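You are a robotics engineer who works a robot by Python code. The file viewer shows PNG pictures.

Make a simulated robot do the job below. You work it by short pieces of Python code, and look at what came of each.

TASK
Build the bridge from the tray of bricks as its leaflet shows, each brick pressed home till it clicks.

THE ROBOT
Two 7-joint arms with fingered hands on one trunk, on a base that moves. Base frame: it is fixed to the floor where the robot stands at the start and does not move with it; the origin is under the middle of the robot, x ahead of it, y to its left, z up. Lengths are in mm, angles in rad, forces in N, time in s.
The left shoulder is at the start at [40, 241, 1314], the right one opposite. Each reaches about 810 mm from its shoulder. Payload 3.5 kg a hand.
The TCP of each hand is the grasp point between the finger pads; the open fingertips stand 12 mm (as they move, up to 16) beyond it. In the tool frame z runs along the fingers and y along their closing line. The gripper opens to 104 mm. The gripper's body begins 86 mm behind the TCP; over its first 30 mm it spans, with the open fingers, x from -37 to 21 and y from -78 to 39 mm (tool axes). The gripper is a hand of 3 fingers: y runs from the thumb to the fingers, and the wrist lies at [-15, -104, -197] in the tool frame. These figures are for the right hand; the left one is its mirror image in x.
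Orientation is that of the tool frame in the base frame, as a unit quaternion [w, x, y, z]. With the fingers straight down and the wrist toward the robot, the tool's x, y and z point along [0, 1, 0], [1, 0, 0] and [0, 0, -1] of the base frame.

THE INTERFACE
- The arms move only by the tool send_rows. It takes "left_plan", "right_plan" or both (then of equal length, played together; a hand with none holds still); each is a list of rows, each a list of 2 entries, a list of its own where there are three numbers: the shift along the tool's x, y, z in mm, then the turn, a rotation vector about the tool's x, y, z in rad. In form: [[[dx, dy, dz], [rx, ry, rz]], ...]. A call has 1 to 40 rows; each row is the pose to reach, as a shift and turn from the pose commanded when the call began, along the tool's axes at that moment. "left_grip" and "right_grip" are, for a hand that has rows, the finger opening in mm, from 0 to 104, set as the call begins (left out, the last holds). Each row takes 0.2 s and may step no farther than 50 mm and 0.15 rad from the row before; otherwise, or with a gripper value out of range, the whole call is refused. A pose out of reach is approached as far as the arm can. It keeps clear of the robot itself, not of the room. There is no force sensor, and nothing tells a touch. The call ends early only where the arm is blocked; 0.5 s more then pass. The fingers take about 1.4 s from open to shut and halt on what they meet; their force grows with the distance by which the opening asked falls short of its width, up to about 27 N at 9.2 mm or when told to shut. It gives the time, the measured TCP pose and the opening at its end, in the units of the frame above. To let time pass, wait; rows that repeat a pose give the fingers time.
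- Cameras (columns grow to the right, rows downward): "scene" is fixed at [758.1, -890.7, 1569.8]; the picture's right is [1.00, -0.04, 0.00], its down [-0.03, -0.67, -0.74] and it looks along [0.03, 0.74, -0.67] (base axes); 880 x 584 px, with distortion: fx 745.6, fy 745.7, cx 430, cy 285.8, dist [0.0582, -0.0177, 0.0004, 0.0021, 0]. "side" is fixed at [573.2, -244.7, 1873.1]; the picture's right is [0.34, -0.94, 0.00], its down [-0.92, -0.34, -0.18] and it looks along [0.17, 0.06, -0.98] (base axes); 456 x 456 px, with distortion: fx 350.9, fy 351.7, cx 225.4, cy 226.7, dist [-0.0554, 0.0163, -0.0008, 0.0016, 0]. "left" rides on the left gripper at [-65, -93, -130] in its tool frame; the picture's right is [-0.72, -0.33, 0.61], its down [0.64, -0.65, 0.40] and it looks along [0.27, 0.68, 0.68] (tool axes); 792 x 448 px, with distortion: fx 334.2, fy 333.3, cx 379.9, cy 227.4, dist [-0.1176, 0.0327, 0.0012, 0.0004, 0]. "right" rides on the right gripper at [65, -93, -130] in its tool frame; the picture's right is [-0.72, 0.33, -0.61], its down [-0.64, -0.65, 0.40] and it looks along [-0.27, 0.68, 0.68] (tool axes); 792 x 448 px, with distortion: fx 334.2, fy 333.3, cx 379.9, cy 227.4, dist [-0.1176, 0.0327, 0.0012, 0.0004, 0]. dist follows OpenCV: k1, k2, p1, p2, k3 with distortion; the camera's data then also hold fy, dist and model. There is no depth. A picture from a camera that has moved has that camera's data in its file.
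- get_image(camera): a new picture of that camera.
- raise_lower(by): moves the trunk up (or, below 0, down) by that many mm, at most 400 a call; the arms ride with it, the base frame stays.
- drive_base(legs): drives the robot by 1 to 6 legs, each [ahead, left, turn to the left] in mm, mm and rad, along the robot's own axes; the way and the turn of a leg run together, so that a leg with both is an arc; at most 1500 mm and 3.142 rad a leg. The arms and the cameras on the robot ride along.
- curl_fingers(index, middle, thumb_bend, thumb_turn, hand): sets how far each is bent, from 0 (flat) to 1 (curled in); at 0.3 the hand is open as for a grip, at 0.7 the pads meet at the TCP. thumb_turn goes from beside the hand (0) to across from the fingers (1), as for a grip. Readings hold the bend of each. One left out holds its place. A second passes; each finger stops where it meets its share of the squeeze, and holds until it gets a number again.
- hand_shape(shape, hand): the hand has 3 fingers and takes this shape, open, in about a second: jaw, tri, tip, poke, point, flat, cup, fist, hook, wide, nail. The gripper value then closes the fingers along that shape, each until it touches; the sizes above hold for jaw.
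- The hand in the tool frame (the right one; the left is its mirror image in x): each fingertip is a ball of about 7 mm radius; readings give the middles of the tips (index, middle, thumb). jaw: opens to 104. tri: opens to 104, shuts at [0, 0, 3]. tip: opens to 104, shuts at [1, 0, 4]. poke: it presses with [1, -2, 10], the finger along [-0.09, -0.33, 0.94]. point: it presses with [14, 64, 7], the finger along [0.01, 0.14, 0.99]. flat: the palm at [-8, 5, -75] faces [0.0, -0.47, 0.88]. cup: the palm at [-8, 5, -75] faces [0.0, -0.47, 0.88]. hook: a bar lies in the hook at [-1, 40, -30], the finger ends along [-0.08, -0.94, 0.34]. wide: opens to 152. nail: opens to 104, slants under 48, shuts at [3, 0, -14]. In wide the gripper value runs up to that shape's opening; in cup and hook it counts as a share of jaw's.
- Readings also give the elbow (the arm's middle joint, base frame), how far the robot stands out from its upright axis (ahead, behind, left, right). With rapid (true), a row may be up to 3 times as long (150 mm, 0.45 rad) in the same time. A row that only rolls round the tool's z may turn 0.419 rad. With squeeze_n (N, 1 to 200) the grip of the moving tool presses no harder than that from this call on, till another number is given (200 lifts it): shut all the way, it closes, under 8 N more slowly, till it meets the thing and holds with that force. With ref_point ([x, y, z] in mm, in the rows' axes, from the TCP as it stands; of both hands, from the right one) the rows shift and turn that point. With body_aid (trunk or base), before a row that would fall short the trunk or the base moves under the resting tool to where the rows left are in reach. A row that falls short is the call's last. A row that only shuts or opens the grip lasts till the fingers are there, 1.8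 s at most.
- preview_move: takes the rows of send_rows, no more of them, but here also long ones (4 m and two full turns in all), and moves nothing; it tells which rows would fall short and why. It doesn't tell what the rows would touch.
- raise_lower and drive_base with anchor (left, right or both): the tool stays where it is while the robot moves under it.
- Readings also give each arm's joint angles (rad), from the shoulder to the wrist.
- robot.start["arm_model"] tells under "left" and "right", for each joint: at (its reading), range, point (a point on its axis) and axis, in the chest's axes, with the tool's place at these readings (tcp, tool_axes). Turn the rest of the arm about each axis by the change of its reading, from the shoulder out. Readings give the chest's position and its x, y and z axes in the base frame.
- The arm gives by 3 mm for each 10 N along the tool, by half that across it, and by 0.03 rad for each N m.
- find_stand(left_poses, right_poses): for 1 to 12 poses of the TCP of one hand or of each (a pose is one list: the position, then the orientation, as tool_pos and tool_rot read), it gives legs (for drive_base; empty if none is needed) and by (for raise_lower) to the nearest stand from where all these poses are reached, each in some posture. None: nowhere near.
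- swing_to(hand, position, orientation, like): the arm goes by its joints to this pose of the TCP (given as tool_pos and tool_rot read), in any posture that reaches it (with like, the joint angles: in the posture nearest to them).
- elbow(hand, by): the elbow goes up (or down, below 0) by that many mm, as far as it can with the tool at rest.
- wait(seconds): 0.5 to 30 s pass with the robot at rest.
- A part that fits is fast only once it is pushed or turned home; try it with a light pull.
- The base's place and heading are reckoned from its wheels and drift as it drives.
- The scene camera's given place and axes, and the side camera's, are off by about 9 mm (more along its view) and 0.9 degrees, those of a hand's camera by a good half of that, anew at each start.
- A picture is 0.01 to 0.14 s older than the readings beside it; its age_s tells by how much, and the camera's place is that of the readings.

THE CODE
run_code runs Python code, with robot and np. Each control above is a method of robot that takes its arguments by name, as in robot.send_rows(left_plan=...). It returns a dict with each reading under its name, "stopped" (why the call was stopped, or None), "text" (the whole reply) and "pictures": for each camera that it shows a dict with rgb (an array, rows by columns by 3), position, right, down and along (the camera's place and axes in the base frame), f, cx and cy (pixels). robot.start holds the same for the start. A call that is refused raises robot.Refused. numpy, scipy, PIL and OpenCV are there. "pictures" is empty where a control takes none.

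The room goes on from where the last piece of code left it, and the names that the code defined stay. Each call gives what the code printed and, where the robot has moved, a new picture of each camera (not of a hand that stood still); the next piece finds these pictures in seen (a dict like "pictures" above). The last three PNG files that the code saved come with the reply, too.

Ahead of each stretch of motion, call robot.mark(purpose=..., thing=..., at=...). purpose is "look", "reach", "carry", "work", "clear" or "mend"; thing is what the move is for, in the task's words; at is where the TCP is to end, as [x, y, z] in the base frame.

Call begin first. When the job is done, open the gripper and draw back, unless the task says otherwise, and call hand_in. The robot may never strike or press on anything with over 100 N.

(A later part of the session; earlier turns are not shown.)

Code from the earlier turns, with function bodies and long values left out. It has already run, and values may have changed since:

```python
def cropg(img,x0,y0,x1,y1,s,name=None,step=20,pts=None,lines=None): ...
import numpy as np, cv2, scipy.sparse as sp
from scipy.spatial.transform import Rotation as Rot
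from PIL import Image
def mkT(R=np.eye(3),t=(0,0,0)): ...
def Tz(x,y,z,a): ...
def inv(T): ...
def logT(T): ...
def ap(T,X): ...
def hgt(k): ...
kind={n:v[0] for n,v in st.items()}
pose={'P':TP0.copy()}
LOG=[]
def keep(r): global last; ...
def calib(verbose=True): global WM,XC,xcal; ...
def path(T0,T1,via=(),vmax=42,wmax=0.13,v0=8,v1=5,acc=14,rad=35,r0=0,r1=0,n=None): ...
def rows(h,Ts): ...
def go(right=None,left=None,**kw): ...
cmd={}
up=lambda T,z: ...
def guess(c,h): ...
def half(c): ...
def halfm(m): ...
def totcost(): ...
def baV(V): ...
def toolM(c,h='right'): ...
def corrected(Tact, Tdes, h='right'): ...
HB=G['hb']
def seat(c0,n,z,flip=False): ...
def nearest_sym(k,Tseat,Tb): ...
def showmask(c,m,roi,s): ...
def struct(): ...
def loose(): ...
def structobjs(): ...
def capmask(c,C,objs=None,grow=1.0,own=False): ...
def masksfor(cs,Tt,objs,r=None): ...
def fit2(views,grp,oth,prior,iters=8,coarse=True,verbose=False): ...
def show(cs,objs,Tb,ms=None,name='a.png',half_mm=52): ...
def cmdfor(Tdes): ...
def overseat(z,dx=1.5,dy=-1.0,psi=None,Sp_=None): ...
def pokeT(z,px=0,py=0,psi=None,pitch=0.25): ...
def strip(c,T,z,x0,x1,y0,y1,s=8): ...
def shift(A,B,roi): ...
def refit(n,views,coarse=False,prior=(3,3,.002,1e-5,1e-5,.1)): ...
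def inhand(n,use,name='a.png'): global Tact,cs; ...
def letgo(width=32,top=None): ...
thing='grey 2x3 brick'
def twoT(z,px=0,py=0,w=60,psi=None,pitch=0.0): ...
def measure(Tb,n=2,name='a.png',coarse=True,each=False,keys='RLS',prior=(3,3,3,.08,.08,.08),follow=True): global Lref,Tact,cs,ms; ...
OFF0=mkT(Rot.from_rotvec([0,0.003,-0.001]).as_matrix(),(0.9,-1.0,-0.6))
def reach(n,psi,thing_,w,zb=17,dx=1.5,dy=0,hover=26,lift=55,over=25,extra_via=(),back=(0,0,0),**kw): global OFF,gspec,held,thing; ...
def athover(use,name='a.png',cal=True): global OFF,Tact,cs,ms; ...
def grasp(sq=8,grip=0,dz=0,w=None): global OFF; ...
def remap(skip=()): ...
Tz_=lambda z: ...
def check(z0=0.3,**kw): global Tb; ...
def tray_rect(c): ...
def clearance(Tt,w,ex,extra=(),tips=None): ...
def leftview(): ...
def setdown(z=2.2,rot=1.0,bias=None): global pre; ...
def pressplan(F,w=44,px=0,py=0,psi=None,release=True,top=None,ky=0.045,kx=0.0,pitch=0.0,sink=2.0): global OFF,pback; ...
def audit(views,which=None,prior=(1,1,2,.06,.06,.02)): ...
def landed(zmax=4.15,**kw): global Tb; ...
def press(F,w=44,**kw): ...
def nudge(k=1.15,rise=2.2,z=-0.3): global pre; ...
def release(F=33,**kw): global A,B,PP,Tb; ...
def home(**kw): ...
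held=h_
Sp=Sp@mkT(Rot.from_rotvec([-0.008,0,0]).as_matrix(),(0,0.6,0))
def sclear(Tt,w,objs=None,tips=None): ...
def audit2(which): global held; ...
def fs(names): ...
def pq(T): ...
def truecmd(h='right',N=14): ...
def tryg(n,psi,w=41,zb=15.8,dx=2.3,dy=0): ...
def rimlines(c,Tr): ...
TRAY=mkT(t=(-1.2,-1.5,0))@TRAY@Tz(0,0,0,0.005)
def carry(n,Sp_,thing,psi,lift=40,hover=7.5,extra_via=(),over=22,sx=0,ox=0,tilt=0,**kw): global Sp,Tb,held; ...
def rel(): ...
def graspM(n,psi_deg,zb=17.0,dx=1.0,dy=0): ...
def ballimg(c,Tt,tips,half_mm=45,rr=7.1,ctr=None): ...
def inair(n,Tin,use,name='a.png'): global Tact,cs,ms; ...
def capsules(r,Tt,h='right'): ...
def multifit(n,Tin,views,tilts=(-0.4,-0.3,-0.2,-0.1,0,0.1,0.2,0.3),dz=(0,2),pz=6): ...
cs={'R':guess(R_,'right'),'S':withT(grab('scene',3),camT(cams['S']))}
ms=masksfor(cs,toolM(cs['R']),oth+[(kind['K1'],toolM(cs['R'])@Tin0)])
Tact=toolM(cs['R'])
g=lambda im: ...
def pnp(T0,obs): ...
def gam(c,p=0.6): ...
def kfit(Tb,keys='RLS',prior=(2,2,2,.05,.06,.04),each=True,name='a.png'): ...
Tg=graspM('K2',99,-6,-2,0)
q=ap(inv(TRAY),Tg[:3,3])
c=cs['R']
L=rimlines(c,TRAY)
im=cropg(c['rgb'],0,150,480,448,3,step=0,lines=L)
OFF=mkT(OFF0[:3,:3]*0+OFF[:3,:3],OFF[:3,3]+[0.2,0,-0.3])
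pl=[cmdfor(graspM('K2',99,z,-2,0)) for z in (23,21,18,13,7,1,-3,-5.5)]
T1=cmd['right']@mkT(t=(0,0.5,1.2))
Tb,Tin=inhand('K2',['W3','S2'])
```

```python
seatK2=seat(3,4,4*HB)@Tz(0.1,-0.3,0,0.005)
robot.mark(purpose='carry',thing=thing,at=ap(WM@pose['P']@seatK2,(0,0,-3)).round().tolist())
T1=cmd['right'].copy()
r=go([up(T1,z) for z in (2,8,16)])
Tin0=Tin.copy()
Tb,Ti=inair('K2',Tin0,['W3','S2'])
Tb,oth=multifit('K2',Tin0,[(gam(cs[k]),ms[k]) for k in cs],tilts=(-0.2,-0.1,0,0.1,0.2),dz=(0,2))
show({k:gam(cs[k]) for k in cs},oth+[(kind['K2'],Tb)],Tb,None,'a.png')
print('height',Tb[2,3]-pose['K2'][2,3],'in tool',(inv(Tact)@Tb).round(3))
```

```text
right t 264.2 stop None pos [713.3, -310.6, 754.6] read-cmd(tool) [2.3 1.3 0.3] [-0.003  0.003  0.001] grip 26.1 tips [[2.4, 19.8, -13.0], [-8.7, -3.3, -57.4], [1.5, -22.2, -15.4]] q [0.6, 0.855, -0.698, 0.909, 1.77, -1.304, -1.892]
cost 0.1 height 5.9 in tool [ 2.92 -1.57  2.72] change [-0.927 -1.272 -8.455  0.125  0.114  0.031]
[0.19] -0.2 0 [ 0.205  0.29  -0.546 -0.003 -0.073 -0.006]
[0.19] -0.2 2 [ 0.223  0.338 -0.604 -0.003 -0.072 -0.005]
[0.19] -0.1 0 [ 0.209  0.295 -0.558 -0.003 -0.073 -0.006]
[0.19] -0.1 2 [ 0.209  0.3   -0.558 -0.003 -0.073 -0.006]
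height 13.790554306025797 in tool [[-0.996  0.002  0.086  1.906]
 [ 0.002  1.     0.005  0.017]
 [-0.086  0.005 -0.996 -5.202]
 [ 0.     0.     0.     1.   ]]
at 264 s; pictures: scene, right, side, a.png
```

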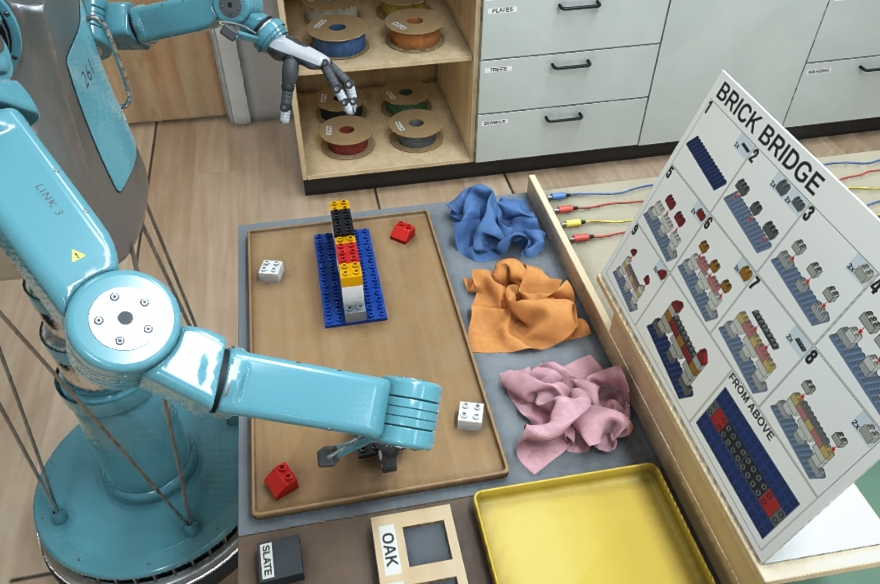

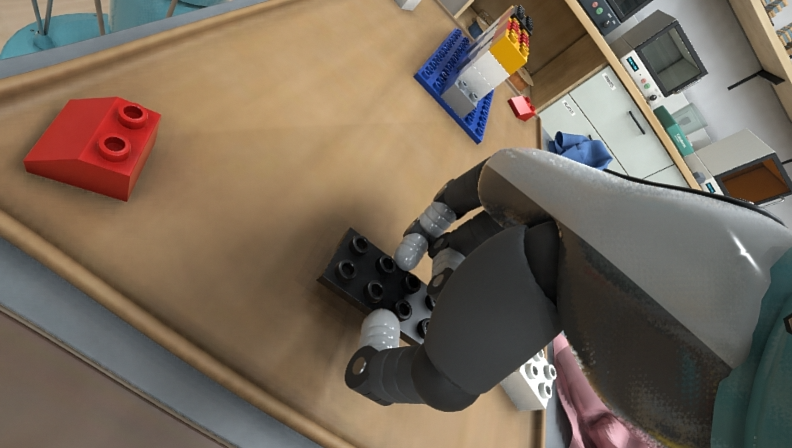

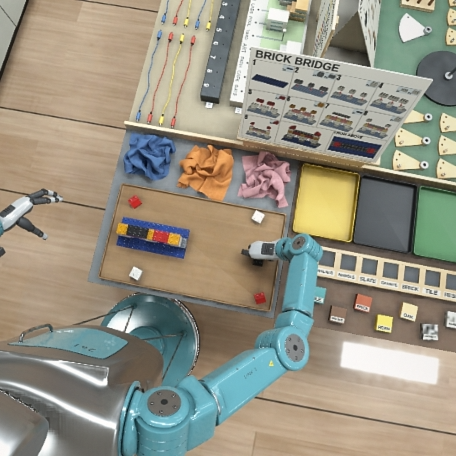

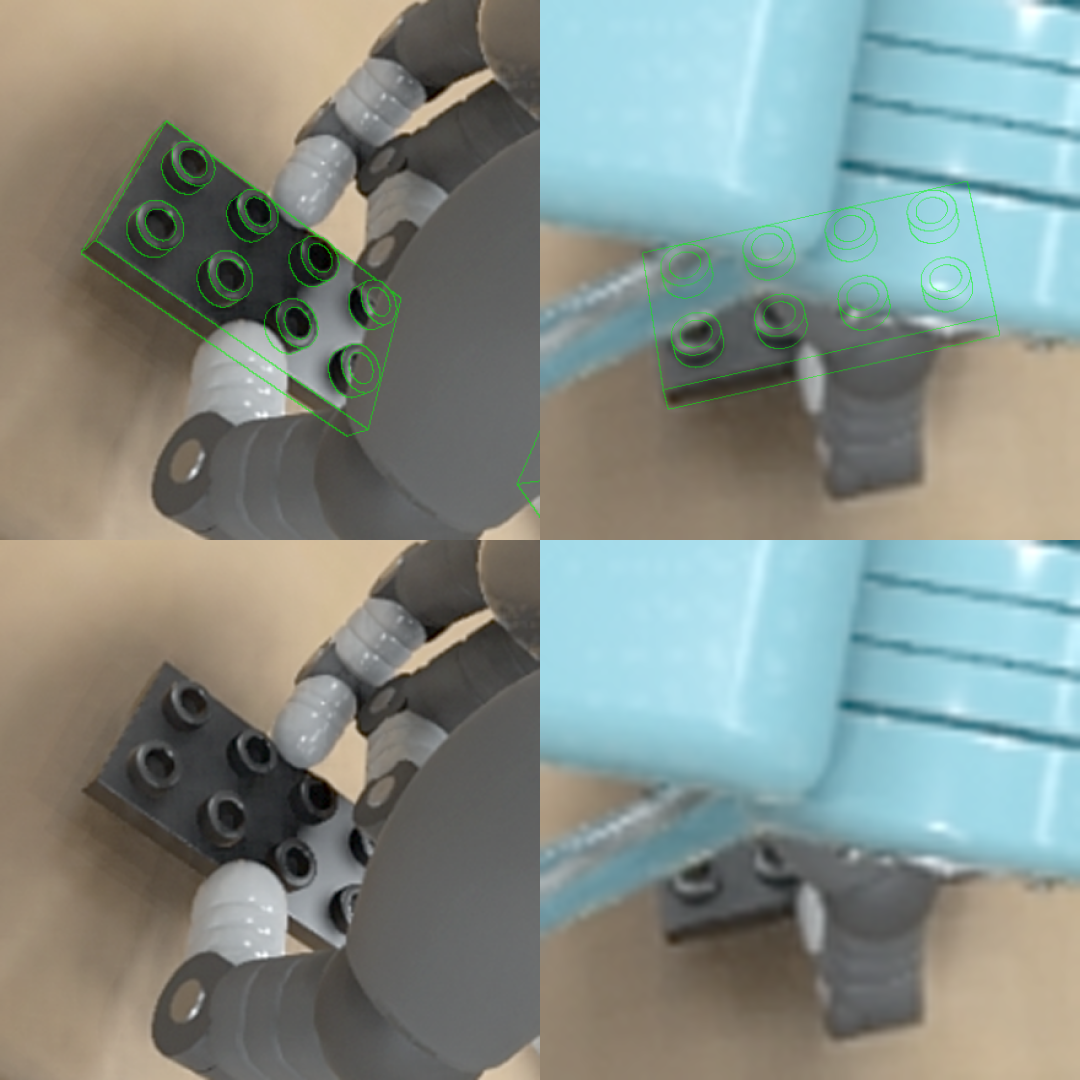

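```python
Ti=inv(Tact)@Tb
Tin=Ti@mkT(t=(0,0,6))@mkT(Rot.from_rotvec([0,-0.03,0]).as_matrix())@mkT(t=(0,0,-6.5))
print(Tin.round(3))
OFF=mkT(OFF0[:3,:3],(0.7,-1.6,0))
r=carry('K2',seatK2,thing,8,lift=75,hover=11,over=26,sx=-4,ox=-6,v1=3,v0=7,vmax=32,wmax=0.09,acc=9,r1=15)
if r:
    Tb=measure(Tb,coarse=False); Tb=kfit(Tb); rel()
```

```text
[[-0.993  0.002  0.116  1.67 ]
 [ 0.002  1.     0.005  0.015]
 [-0.116  0.005 -0.993 -4.723]
 [ 0.     0.     0.     1.   ]]
psi 9.6 rows 22 every row is in reach
right t 269.0 stop None pos [654.7, -9.1, 834.6] read-cmd(tool) [ 0.7 -1.3  0.9] [-0.005 -0.003 -0.004] grip 25.9 tips [[2.4, 19.8, -13.0], [-9.8, -3.3, -58.8], [0.8, -21.6, -15.0]] q [0.321, 0.421, -0.798, 2.025, -0.01, -1.389, 0.99]
plate moved [-0.05  0.03] -0.0001 cost 0.38
actual-cmd (tool) [ 0.21 -1.61  0.69] [-0.0087 -0.0044 -0.0012]
brick vs seat [ 5.42  0.54 10.25] [-0.066 -0.041 -0.009] sd [0.06 0.08 0.07] cost [0.98, 0.5, 0.19]
brick in tool [ 0.58  0.59 -4.84] up [ 0.149  0.079 -0.986] yaw 0.004
brick vs seat [ 5.589  0.595 10.055 -0.068 -0.037 -0.003] [1.02, 0.72, 0.3] [0.068 0.079 0.073 0.005 0.003 0.002]
   R [ 6.058  2.448  7.614 -0.041 -0.014  0.007] 1.0
   L [ 5.815  0.605 10.079 -0.051 -0.043  0.014] 0.74
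   S [ 5.998 -0.712  9.528 -0.054  0.003  0.009] 0.25
in tool [ 0.39  0.65 -4.66] [ 0.144  0.081 -0.986] balls [[-0.7, 18.4, 10.1], [1.0, -23.0, 8.5]]
plate axes: [-5.59 -0.62 10.05] [ 0.068  0.037 -0.003]
at 269 s; pictures: scene, right, side, a.png
```

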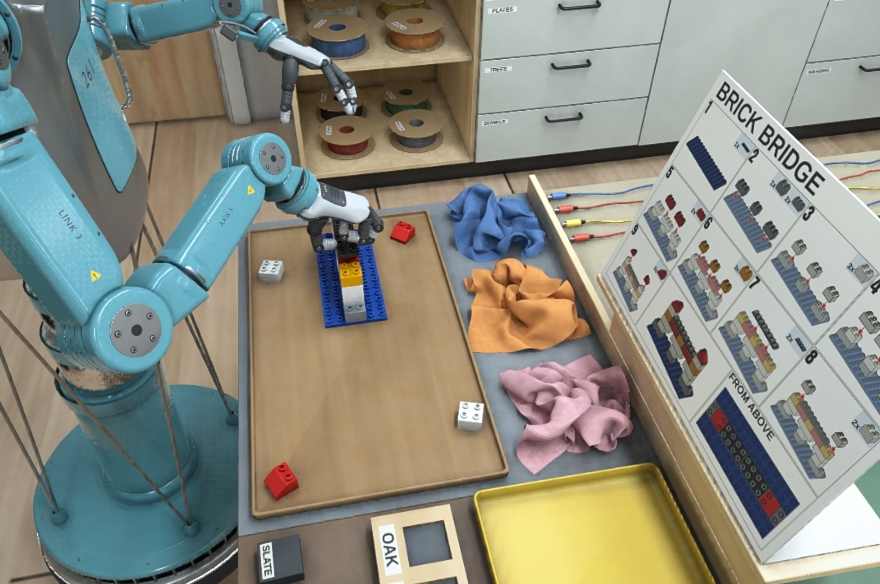

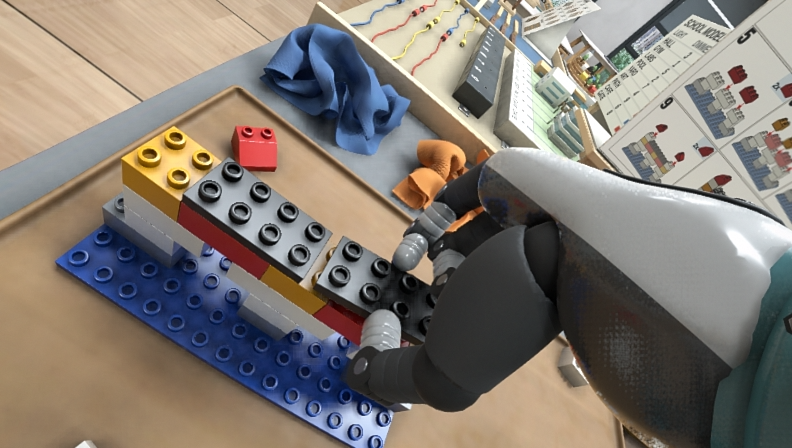

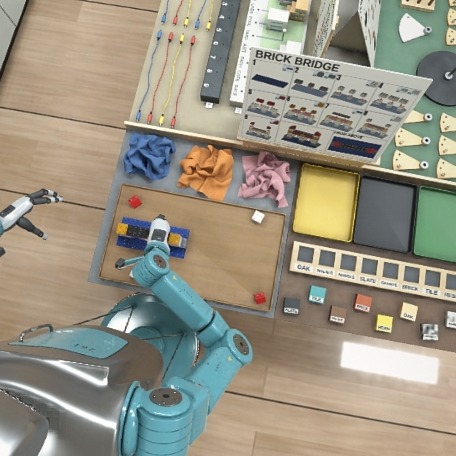

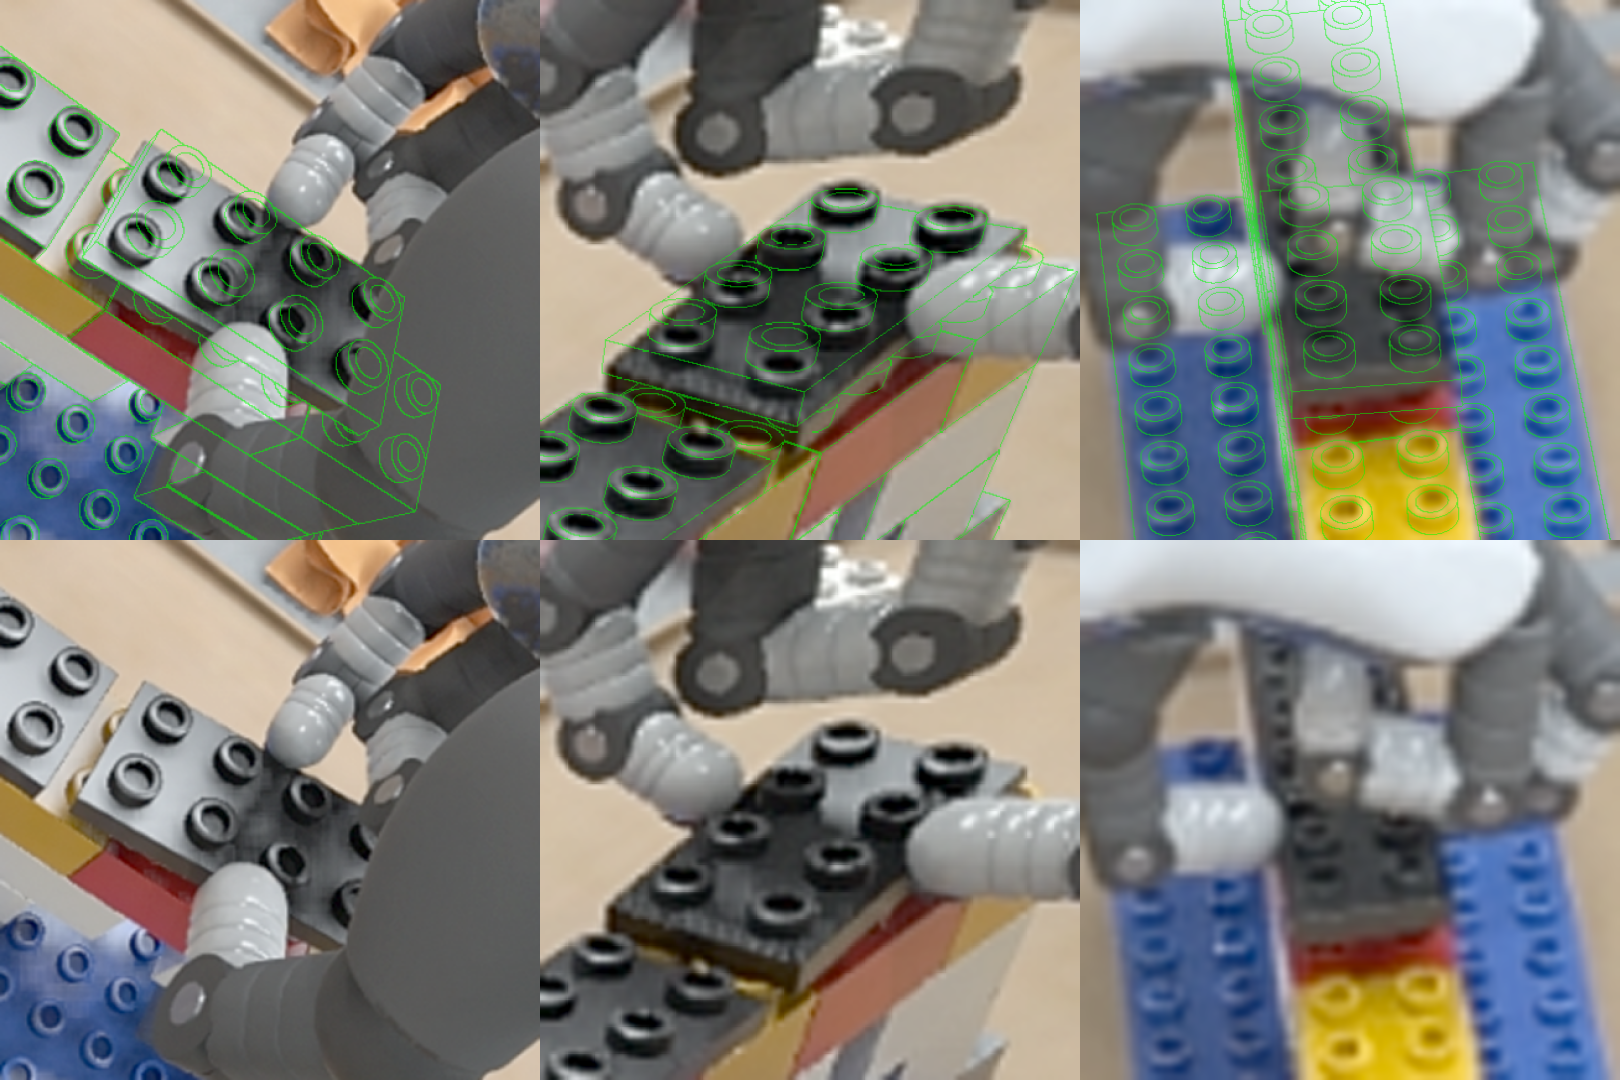

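```python
views=[(gam(cs[k]),ms[k]) for k in cs]
Tb2,oth=multifit('K2',Tin,views,tilts=(-0.3,-0.24,-0.18,-0.12,-0.06),dz=(0,2))
Tb=kfit(Tb2); rel()
```

```text
[0.6, 0.42, 0.24] -0.3 0 [ 0.896 -0.073 -1.327 -0.026 -0.144  0.012]
[0.6, 0.42, 0.25] -0.3 2 [ 0.896 -0.078 -1.324 -0.026 -0.144  0.011]
[0.6, 0.42, 0.25] -0.24 0 [ 0.897 -0.073 -1.327 -0.026 -0.144  0.012]
[0.6, 0.42, 0.25] -0.24 2 [ 0.896 -0.075 -1.326 -0.026 -0.144  0.012]
brick vs seat [ 5.231 -0.101  8.925 -0.017 -0.151  0.01 ] [0.6, 0.42, 0.25] [0.032 0.044 0.044 0.002 0.002 0.001]
   R [ 5.104 -0.392  9.165 -0.017 -0.144  0.009] 0.6
   L [ 6.043  0.291  8.498 -0.02  -0.155  0.017] 0.4
   S [ 5.069 -0.688  9.058 -0.004 -0.169  0.025] 0.23
in tool [ 0.63 -0.06 -3.51] [ 0.257  0.029 -0.966] balls [[1.0, 19.6, 10.2], [2.4, -21.9, 10.5]]
plate axes: [-5.23  0.07  8.92] [0.016 0.151 0.01 ]
at 269 s; pictures: a.png
```

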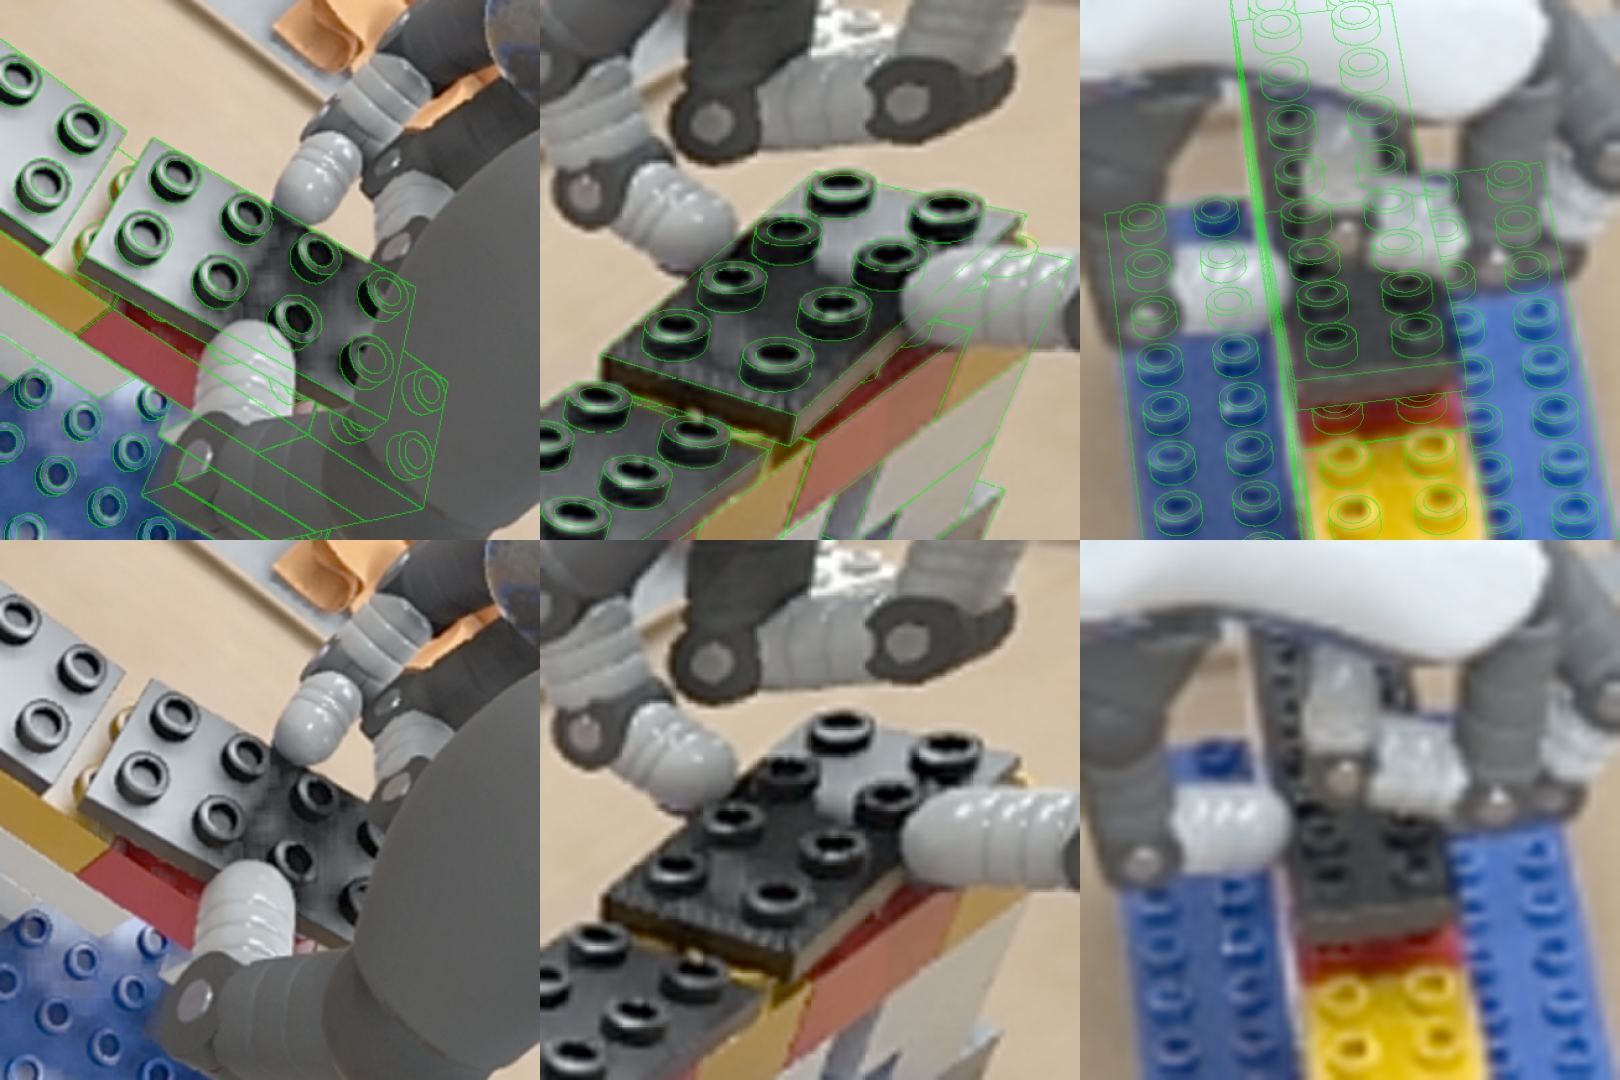

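```python
S=pose['P']@Sp; Ti=inv(Tact)@Tb; ex=pose['P'][:3,0]
Hb=mkT(S[:3,:3],S[:3,3]+[0,0,6.3]-ex*1.2)
T1=corrected(Tact,Hb@inv(Ti)); T0=cmd['right'].copy(); d=logT(inv(T0)@T1); print(d.round(3))
R=lambda f:Rot.from_rotvec(Rot.from_matrix(T1[:3,:3]@T0[:3,:3].T).as_rotvec()*f).as_matrix()@T0[:3,:3]
pc0=ap(T0,Ti[:3,3]); pc1=ap(T1,Ti[:3,3])
pl=[mkT(R(f),pc0+(pc1-pc0)*g_-R(f)@Ti[:3,3]) for f,g_ in ((0.35,0.1),(0.7,0.45),(0.92,0.8),(1,1))]
t=robot.preview_move(right_plan=rows('right',pl))['text']; print(t.split('\n')[0])
if t.startswith('every row'):
    r=go(pl); Tb=measure(Hb,coarse=False); Tin=inv(Tact)@Hb
    Tb2,oth=multifit('K2',Tin,[(gam(cs[k]),ms[k]) for k in cs],tilts=(-0.1,-0.05,0,0.05),dz=(0,))
    Tb=kfit(Tb2); rel()
```

```text
[ 4.257  0.109  3.099 -0.018  0.151  0.01 ]
every row is in reach
right t 270.0 stop None pos [655.2, -4.9, 832.0] read-cmd(tool) [ 0.1 -0.3  0.9] [-0.    -0.003  0.006] grip 25.9 tips [[2.4, 19.8, -13.0], [-9.8, -3.3, -58.8], [0.8, -21.6, -15.0]] q [0.253, 0.459, -0.731, 2.033, 0.051, -1.225, 1.042]
plate moved [ 0.01 -0.01] -0.0003 cost 0.38
actual-cmd (tool) [ 0.25 -1.4  -0.13] [-0.004  -0.0061  0.0031]
brick vs seat [ 1.28 -0.    7.12] [-0.01  -0.026 -0.008] sd [0.03 0.04 0.04] cost [0.6, 0.29, 0.14]
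brick in tool [ 0.58 -0.26 -3.48] up [ 0.28   0.033 -0.959] yaw -0.014
[0.6, 0.44, 0.21] -0.1 0 [ 0.092  0.09   0.831 -0.003 -0.026 -0.007]
[0.6, 0.44, 0.21] -0.05 0 [ 0.092  0.091  0.831 -0.003 -0.026 -0.007]
[0.6, 0.44, 0.21] 0 0 [ 0.092  0.089  0.832 -0.003 -0.026 -0.007]
[0.6, 0.44, 0.21] 0.05 0 [ 0.093  0.086  0.838 -0.003 -0.026 -0.007]
brick vs seat [ 1.302  0.072  7.141 -0.003 -0.027 -0.007] [0.6, 0.44, 0.21] [0.03  0.043 0.043 0.002 0.002 0.001]
   R [ 1.199 -0.047  7.263 -0.001 -0.017 -0.004] 0.6
   L [ 1.979  0.443  6.728 -0.014 -0.03  -0.003] 0.42
   S [ 1.484 -0.277  6.83  -0.026 -0.038 -0.01 ] 0.21
in tool [ 0.56 -0.19 -3.51] [ 0.281  0.026 -0.959] balls [[1.2, 19.7, 10.1], [2.7, -21.7, 10.5]]
plate axes: [-1.3  -0.08  7.14] [ 0.003  0.027 -0.007]
at 270 s; pictures: scene, right, side, a.png
```

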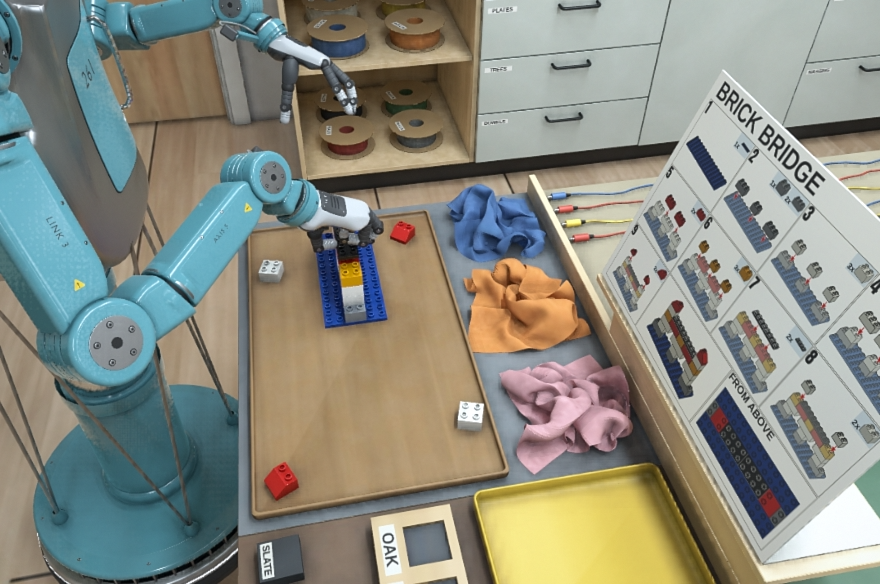

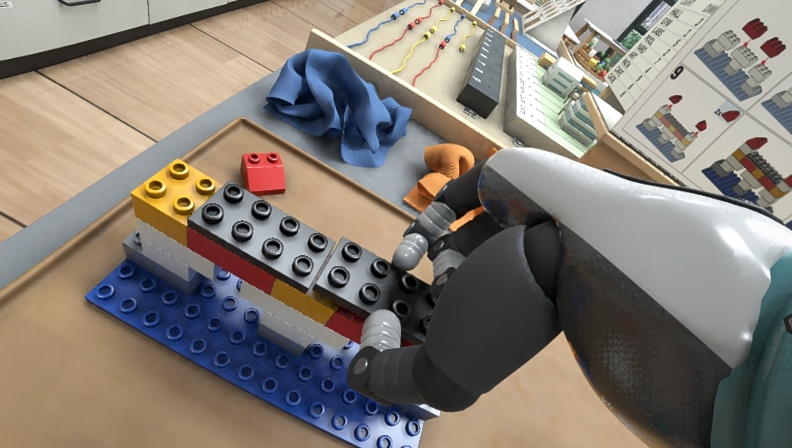

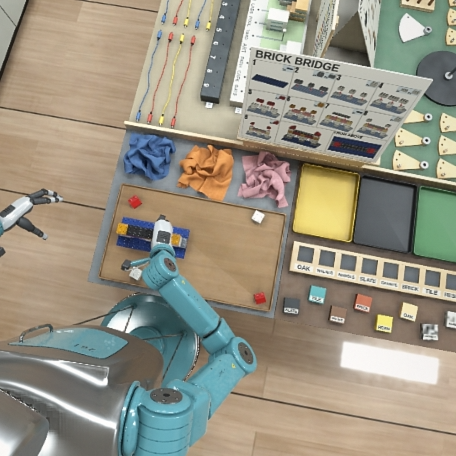

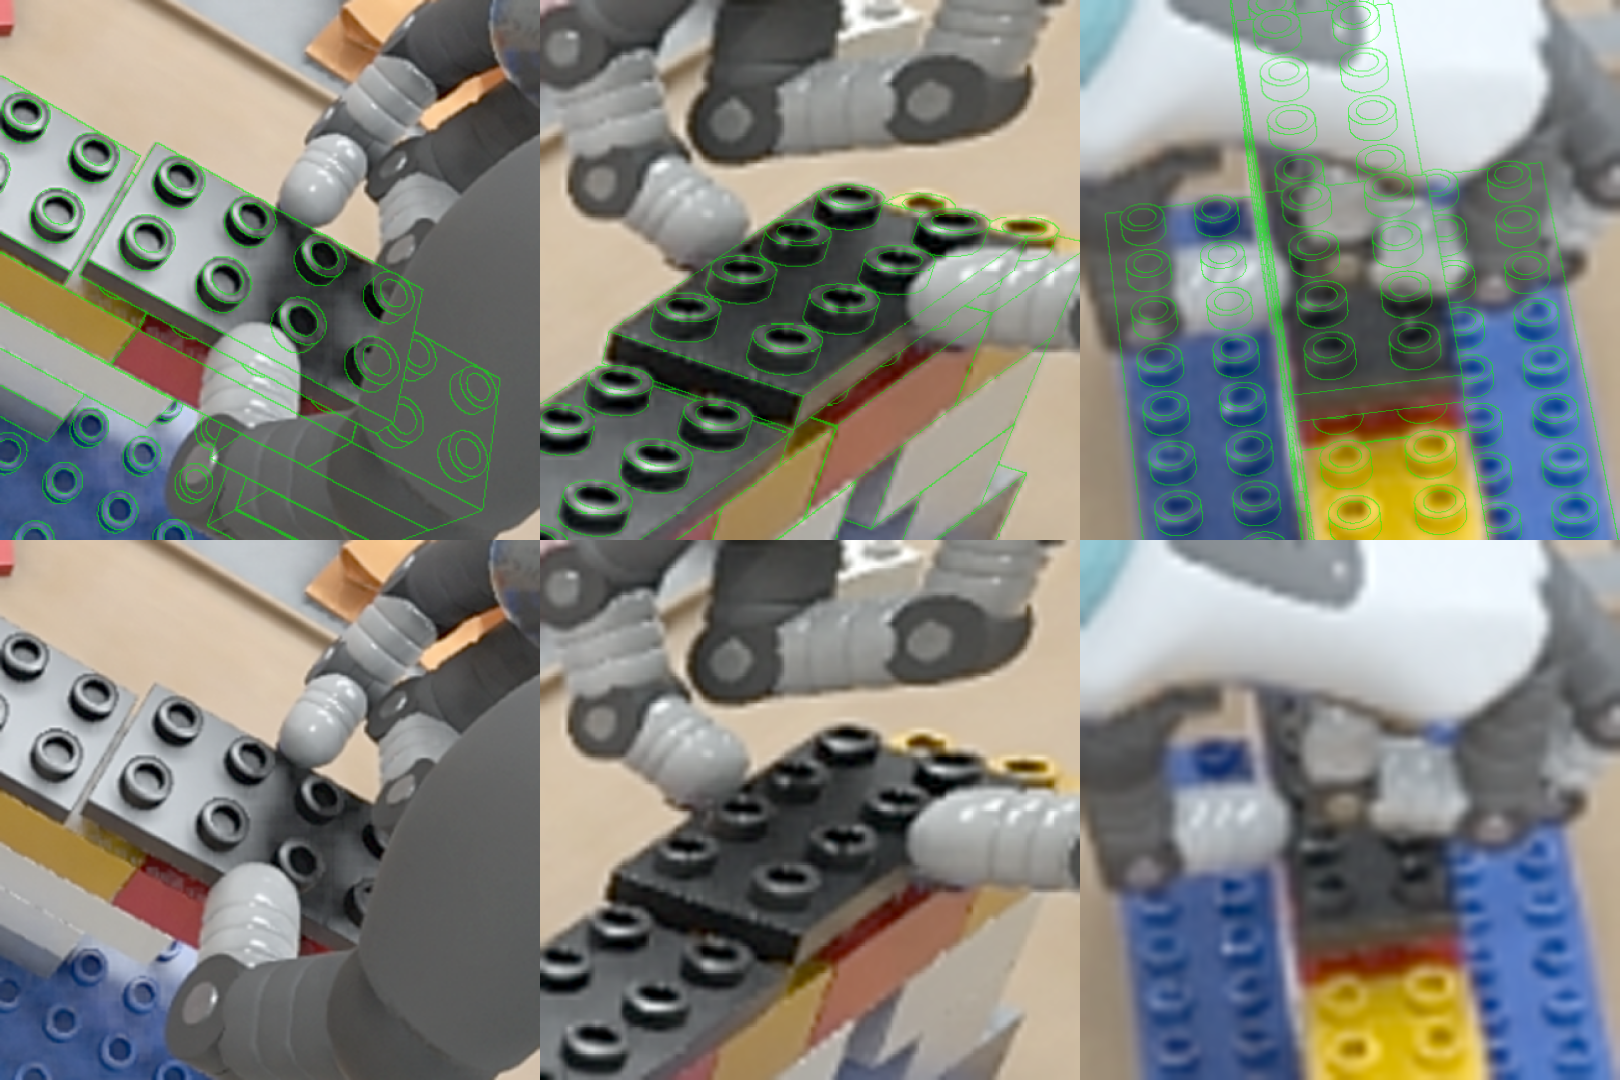

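```python
S=pose['P']@Sp; Ti=inv(Tact)@Tb; ex=pose['P'][:3,0]; ey=pose['P'][:3,1]; pre=logT(inv(cmd['right'])@WM@Tact)
E=mkT(Rot.from_rotvec([0,-0.012,-0.002]).as_matrix())
pl=[corrected(Tact,mkT(S[:3,:3],S[:3,3]+[0,0,z]+ex*x)@E@inv(Ti)) for z,x in ((5.7,-0.75),(4.7,-0.2),(3.3,-0.1),(1.6,-0.1))]
r=go(pl)
Tb=measure(up(S,3.5),coarse=False); Tb=kfit(Tb); rel()
```

```text
right t 271.1 stop None pos [653.6, -4.7, 828.1] read-cmd(tool) [-0.3 -1.7 -1. ] [-0.002  0.002  0.001] grip 26.2 tips [[2.1, 19.5, -14.7], [-9.8, -3.3, -58.8], [0.5, -22.5, -14.8]] q [0.237, 0.466, -0.728, 2.023, 0.056, -1.182, 1.044]
plate moved [-0.45  0.04] -0.0013 cost 0.38
actual-cmd (tool) [ 0.14 -1.71 -1.94] [-0.0069  0.0019  0.0032]
brick vs seat [ 0.19 -0.24  3.47] [ 0.005  0.003 -0.008] sd [0.02 0.04 0.04] cost [0.55, 0.27, 0.16]
brick in tool [ 0.68 -0.12 -3.65] up [ 0.274  0.024 -0.961] yaw -0.007
brick vs seat [ 0.215 -0.147  3.466  0.01   0.002 -0.007] [0.56, 0.42, 0.23] [0.027 0.041 0.042 0.002 0.002 0.001]
   R [ 0.092 -0.386  3.698  0.007  0.012 -0.002] 0.55
   L [ 0.153 -0.201  3.507  0.005 -0.002 -0.008] 0.42
   S [ 0.322 -0.276  3.146  0.    -0.018 -0.   ] 0.22
in tool [ 0.65 -0.02 -3.65] [ 0.275  0.019 -0.961] balls [[1.8, 19.3, 11.4], [3.0, -22.7, 10.2]]
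plate axes: [-0.22  0.15  3.47] [-0.01  -0.002 -0.007]
at 271 s; pictures: scene, right, side, a.png
```

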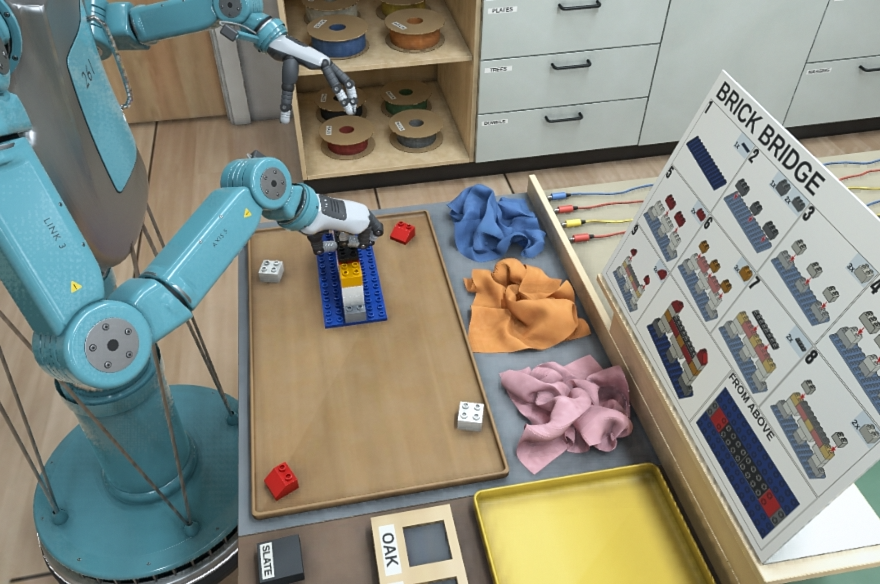

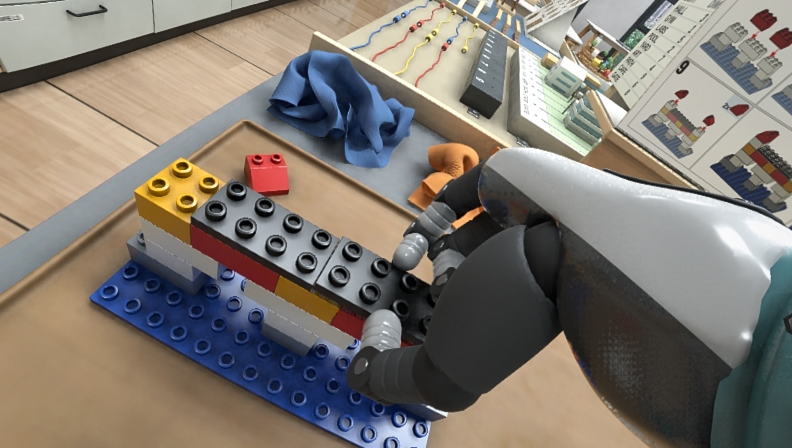

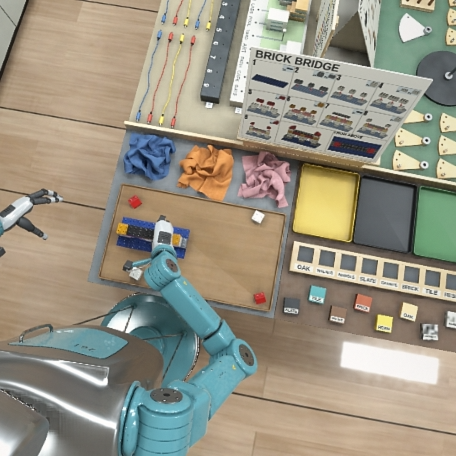

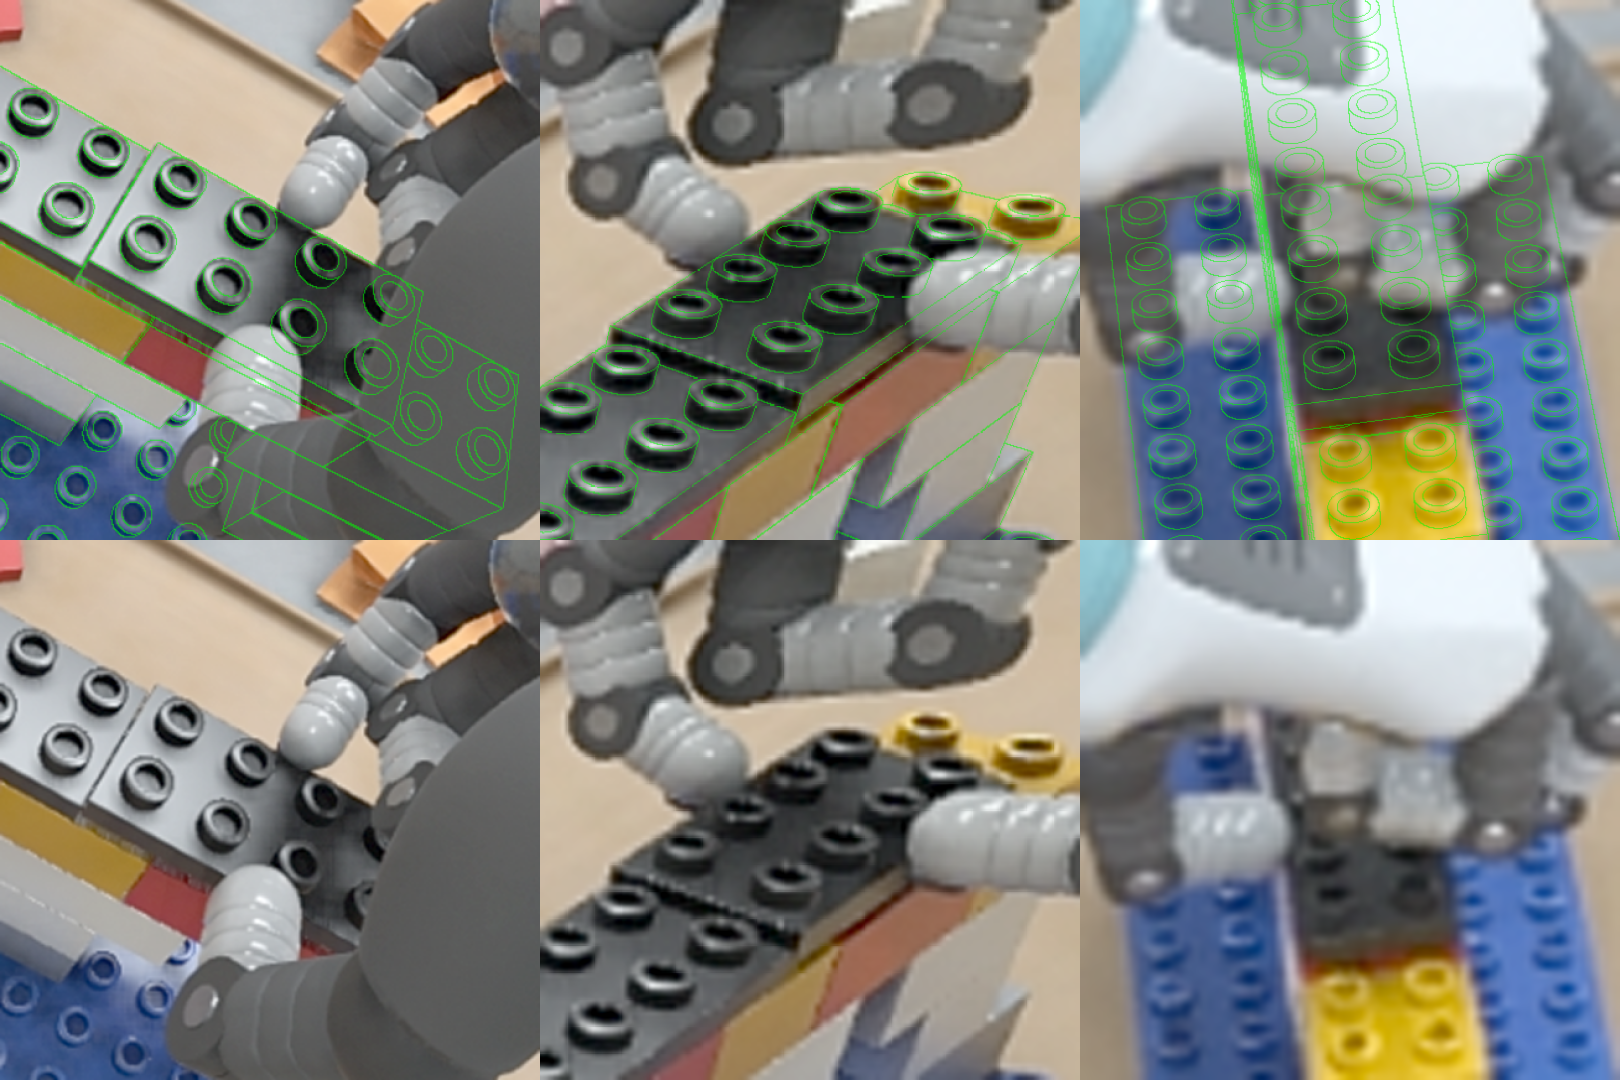

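```python
OFF=mkT(OFF0[:3,:3],(0.7,-1.8,-0.2))
hc=hgt(kind[held])+4+6.5
Th=cmdfor(twoT(hc+3.2+10,0,0,w=44,psi=8)); T0=cmd['right'].copy()
pl=[T0,up(T0,2.5)]+path(up(T0,2.5),Th,via=[T0[:3,3]+[0,0,29]],r0=12,r1=0,v0=6,v1=6,rad=12,acc=10,wmax=0.1)
t=robot.preview_move(right_plan=rows('right',pl))['text']; print(len(pl),t.split('\n')[0])
if t.startswith('every row'):
    robot.mark(purpose='clear',thing=thing,at=Th[:3,3].round().tolist())
    r=go(pl,right_grip=44,squeeze_n=200)
    Tb=measure(Tb,coarse=False); Tb=kfit(Tb); rel()
```

```text
7 every row is in reach
right t 273.8 stop None pos [623.5, -7.5, 861.1] read-cmd(tool) [ 0.4 -2.7  2.2] [-0.004  0.002  0.005] grip 44.4 tips [[0.3, 29.0, -14.5], [-8.7, -4.6, -46.9], [0.3, -30.0, -15.3]] q [0.351, 0.368, -0.887, 2.138, -0.112, -1.648, 0.983]
plate moved [0.27 0.12] 0.0018 cost 0.35
actual-cmd (tool) [ 0.83 -2.92  0.79] [-0.0085  0.0005  0.008 ]
brick vs seat [ 0.03 -0.25  3.41] [ 0.009 -0.004 -0.008] sd [0.03 0.03 0.04] cost [0.39, 0.34, 0.17]
brick in tool [-2.2  29.77 30.06] up [ 0.001 -0.001 -1.   ] yaw -0.002
brick vs seat [ 0.051 -0.157  3.387  0.015 -0.004 -0.008] [0.42, 0.45, 0.23] [0.029 0.036 0.037 0.002 0.001 0.001]
   R [-0.153 -0.554  3.831  0.012 -0.    -0.006] 0.42
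   L [ 0.256  0.07   3.254  0.015 -0.003 -0.003] 0.43
   S [ 0.022 -0.202  3.302  0.001  0.001 -0.003] 0.23
in tool [-2.22 29.86 30.08] [ 0.001 -0.006 -1.   ] balls [[-2.5, -0.6, 44.6], [-2.6, -59.6, 45.8]]
plate axes: [-0.05  0.16  3.39] [-0.015  0.004 -0.008]
at 274 s; pictures: scene, right, side, a.png
```

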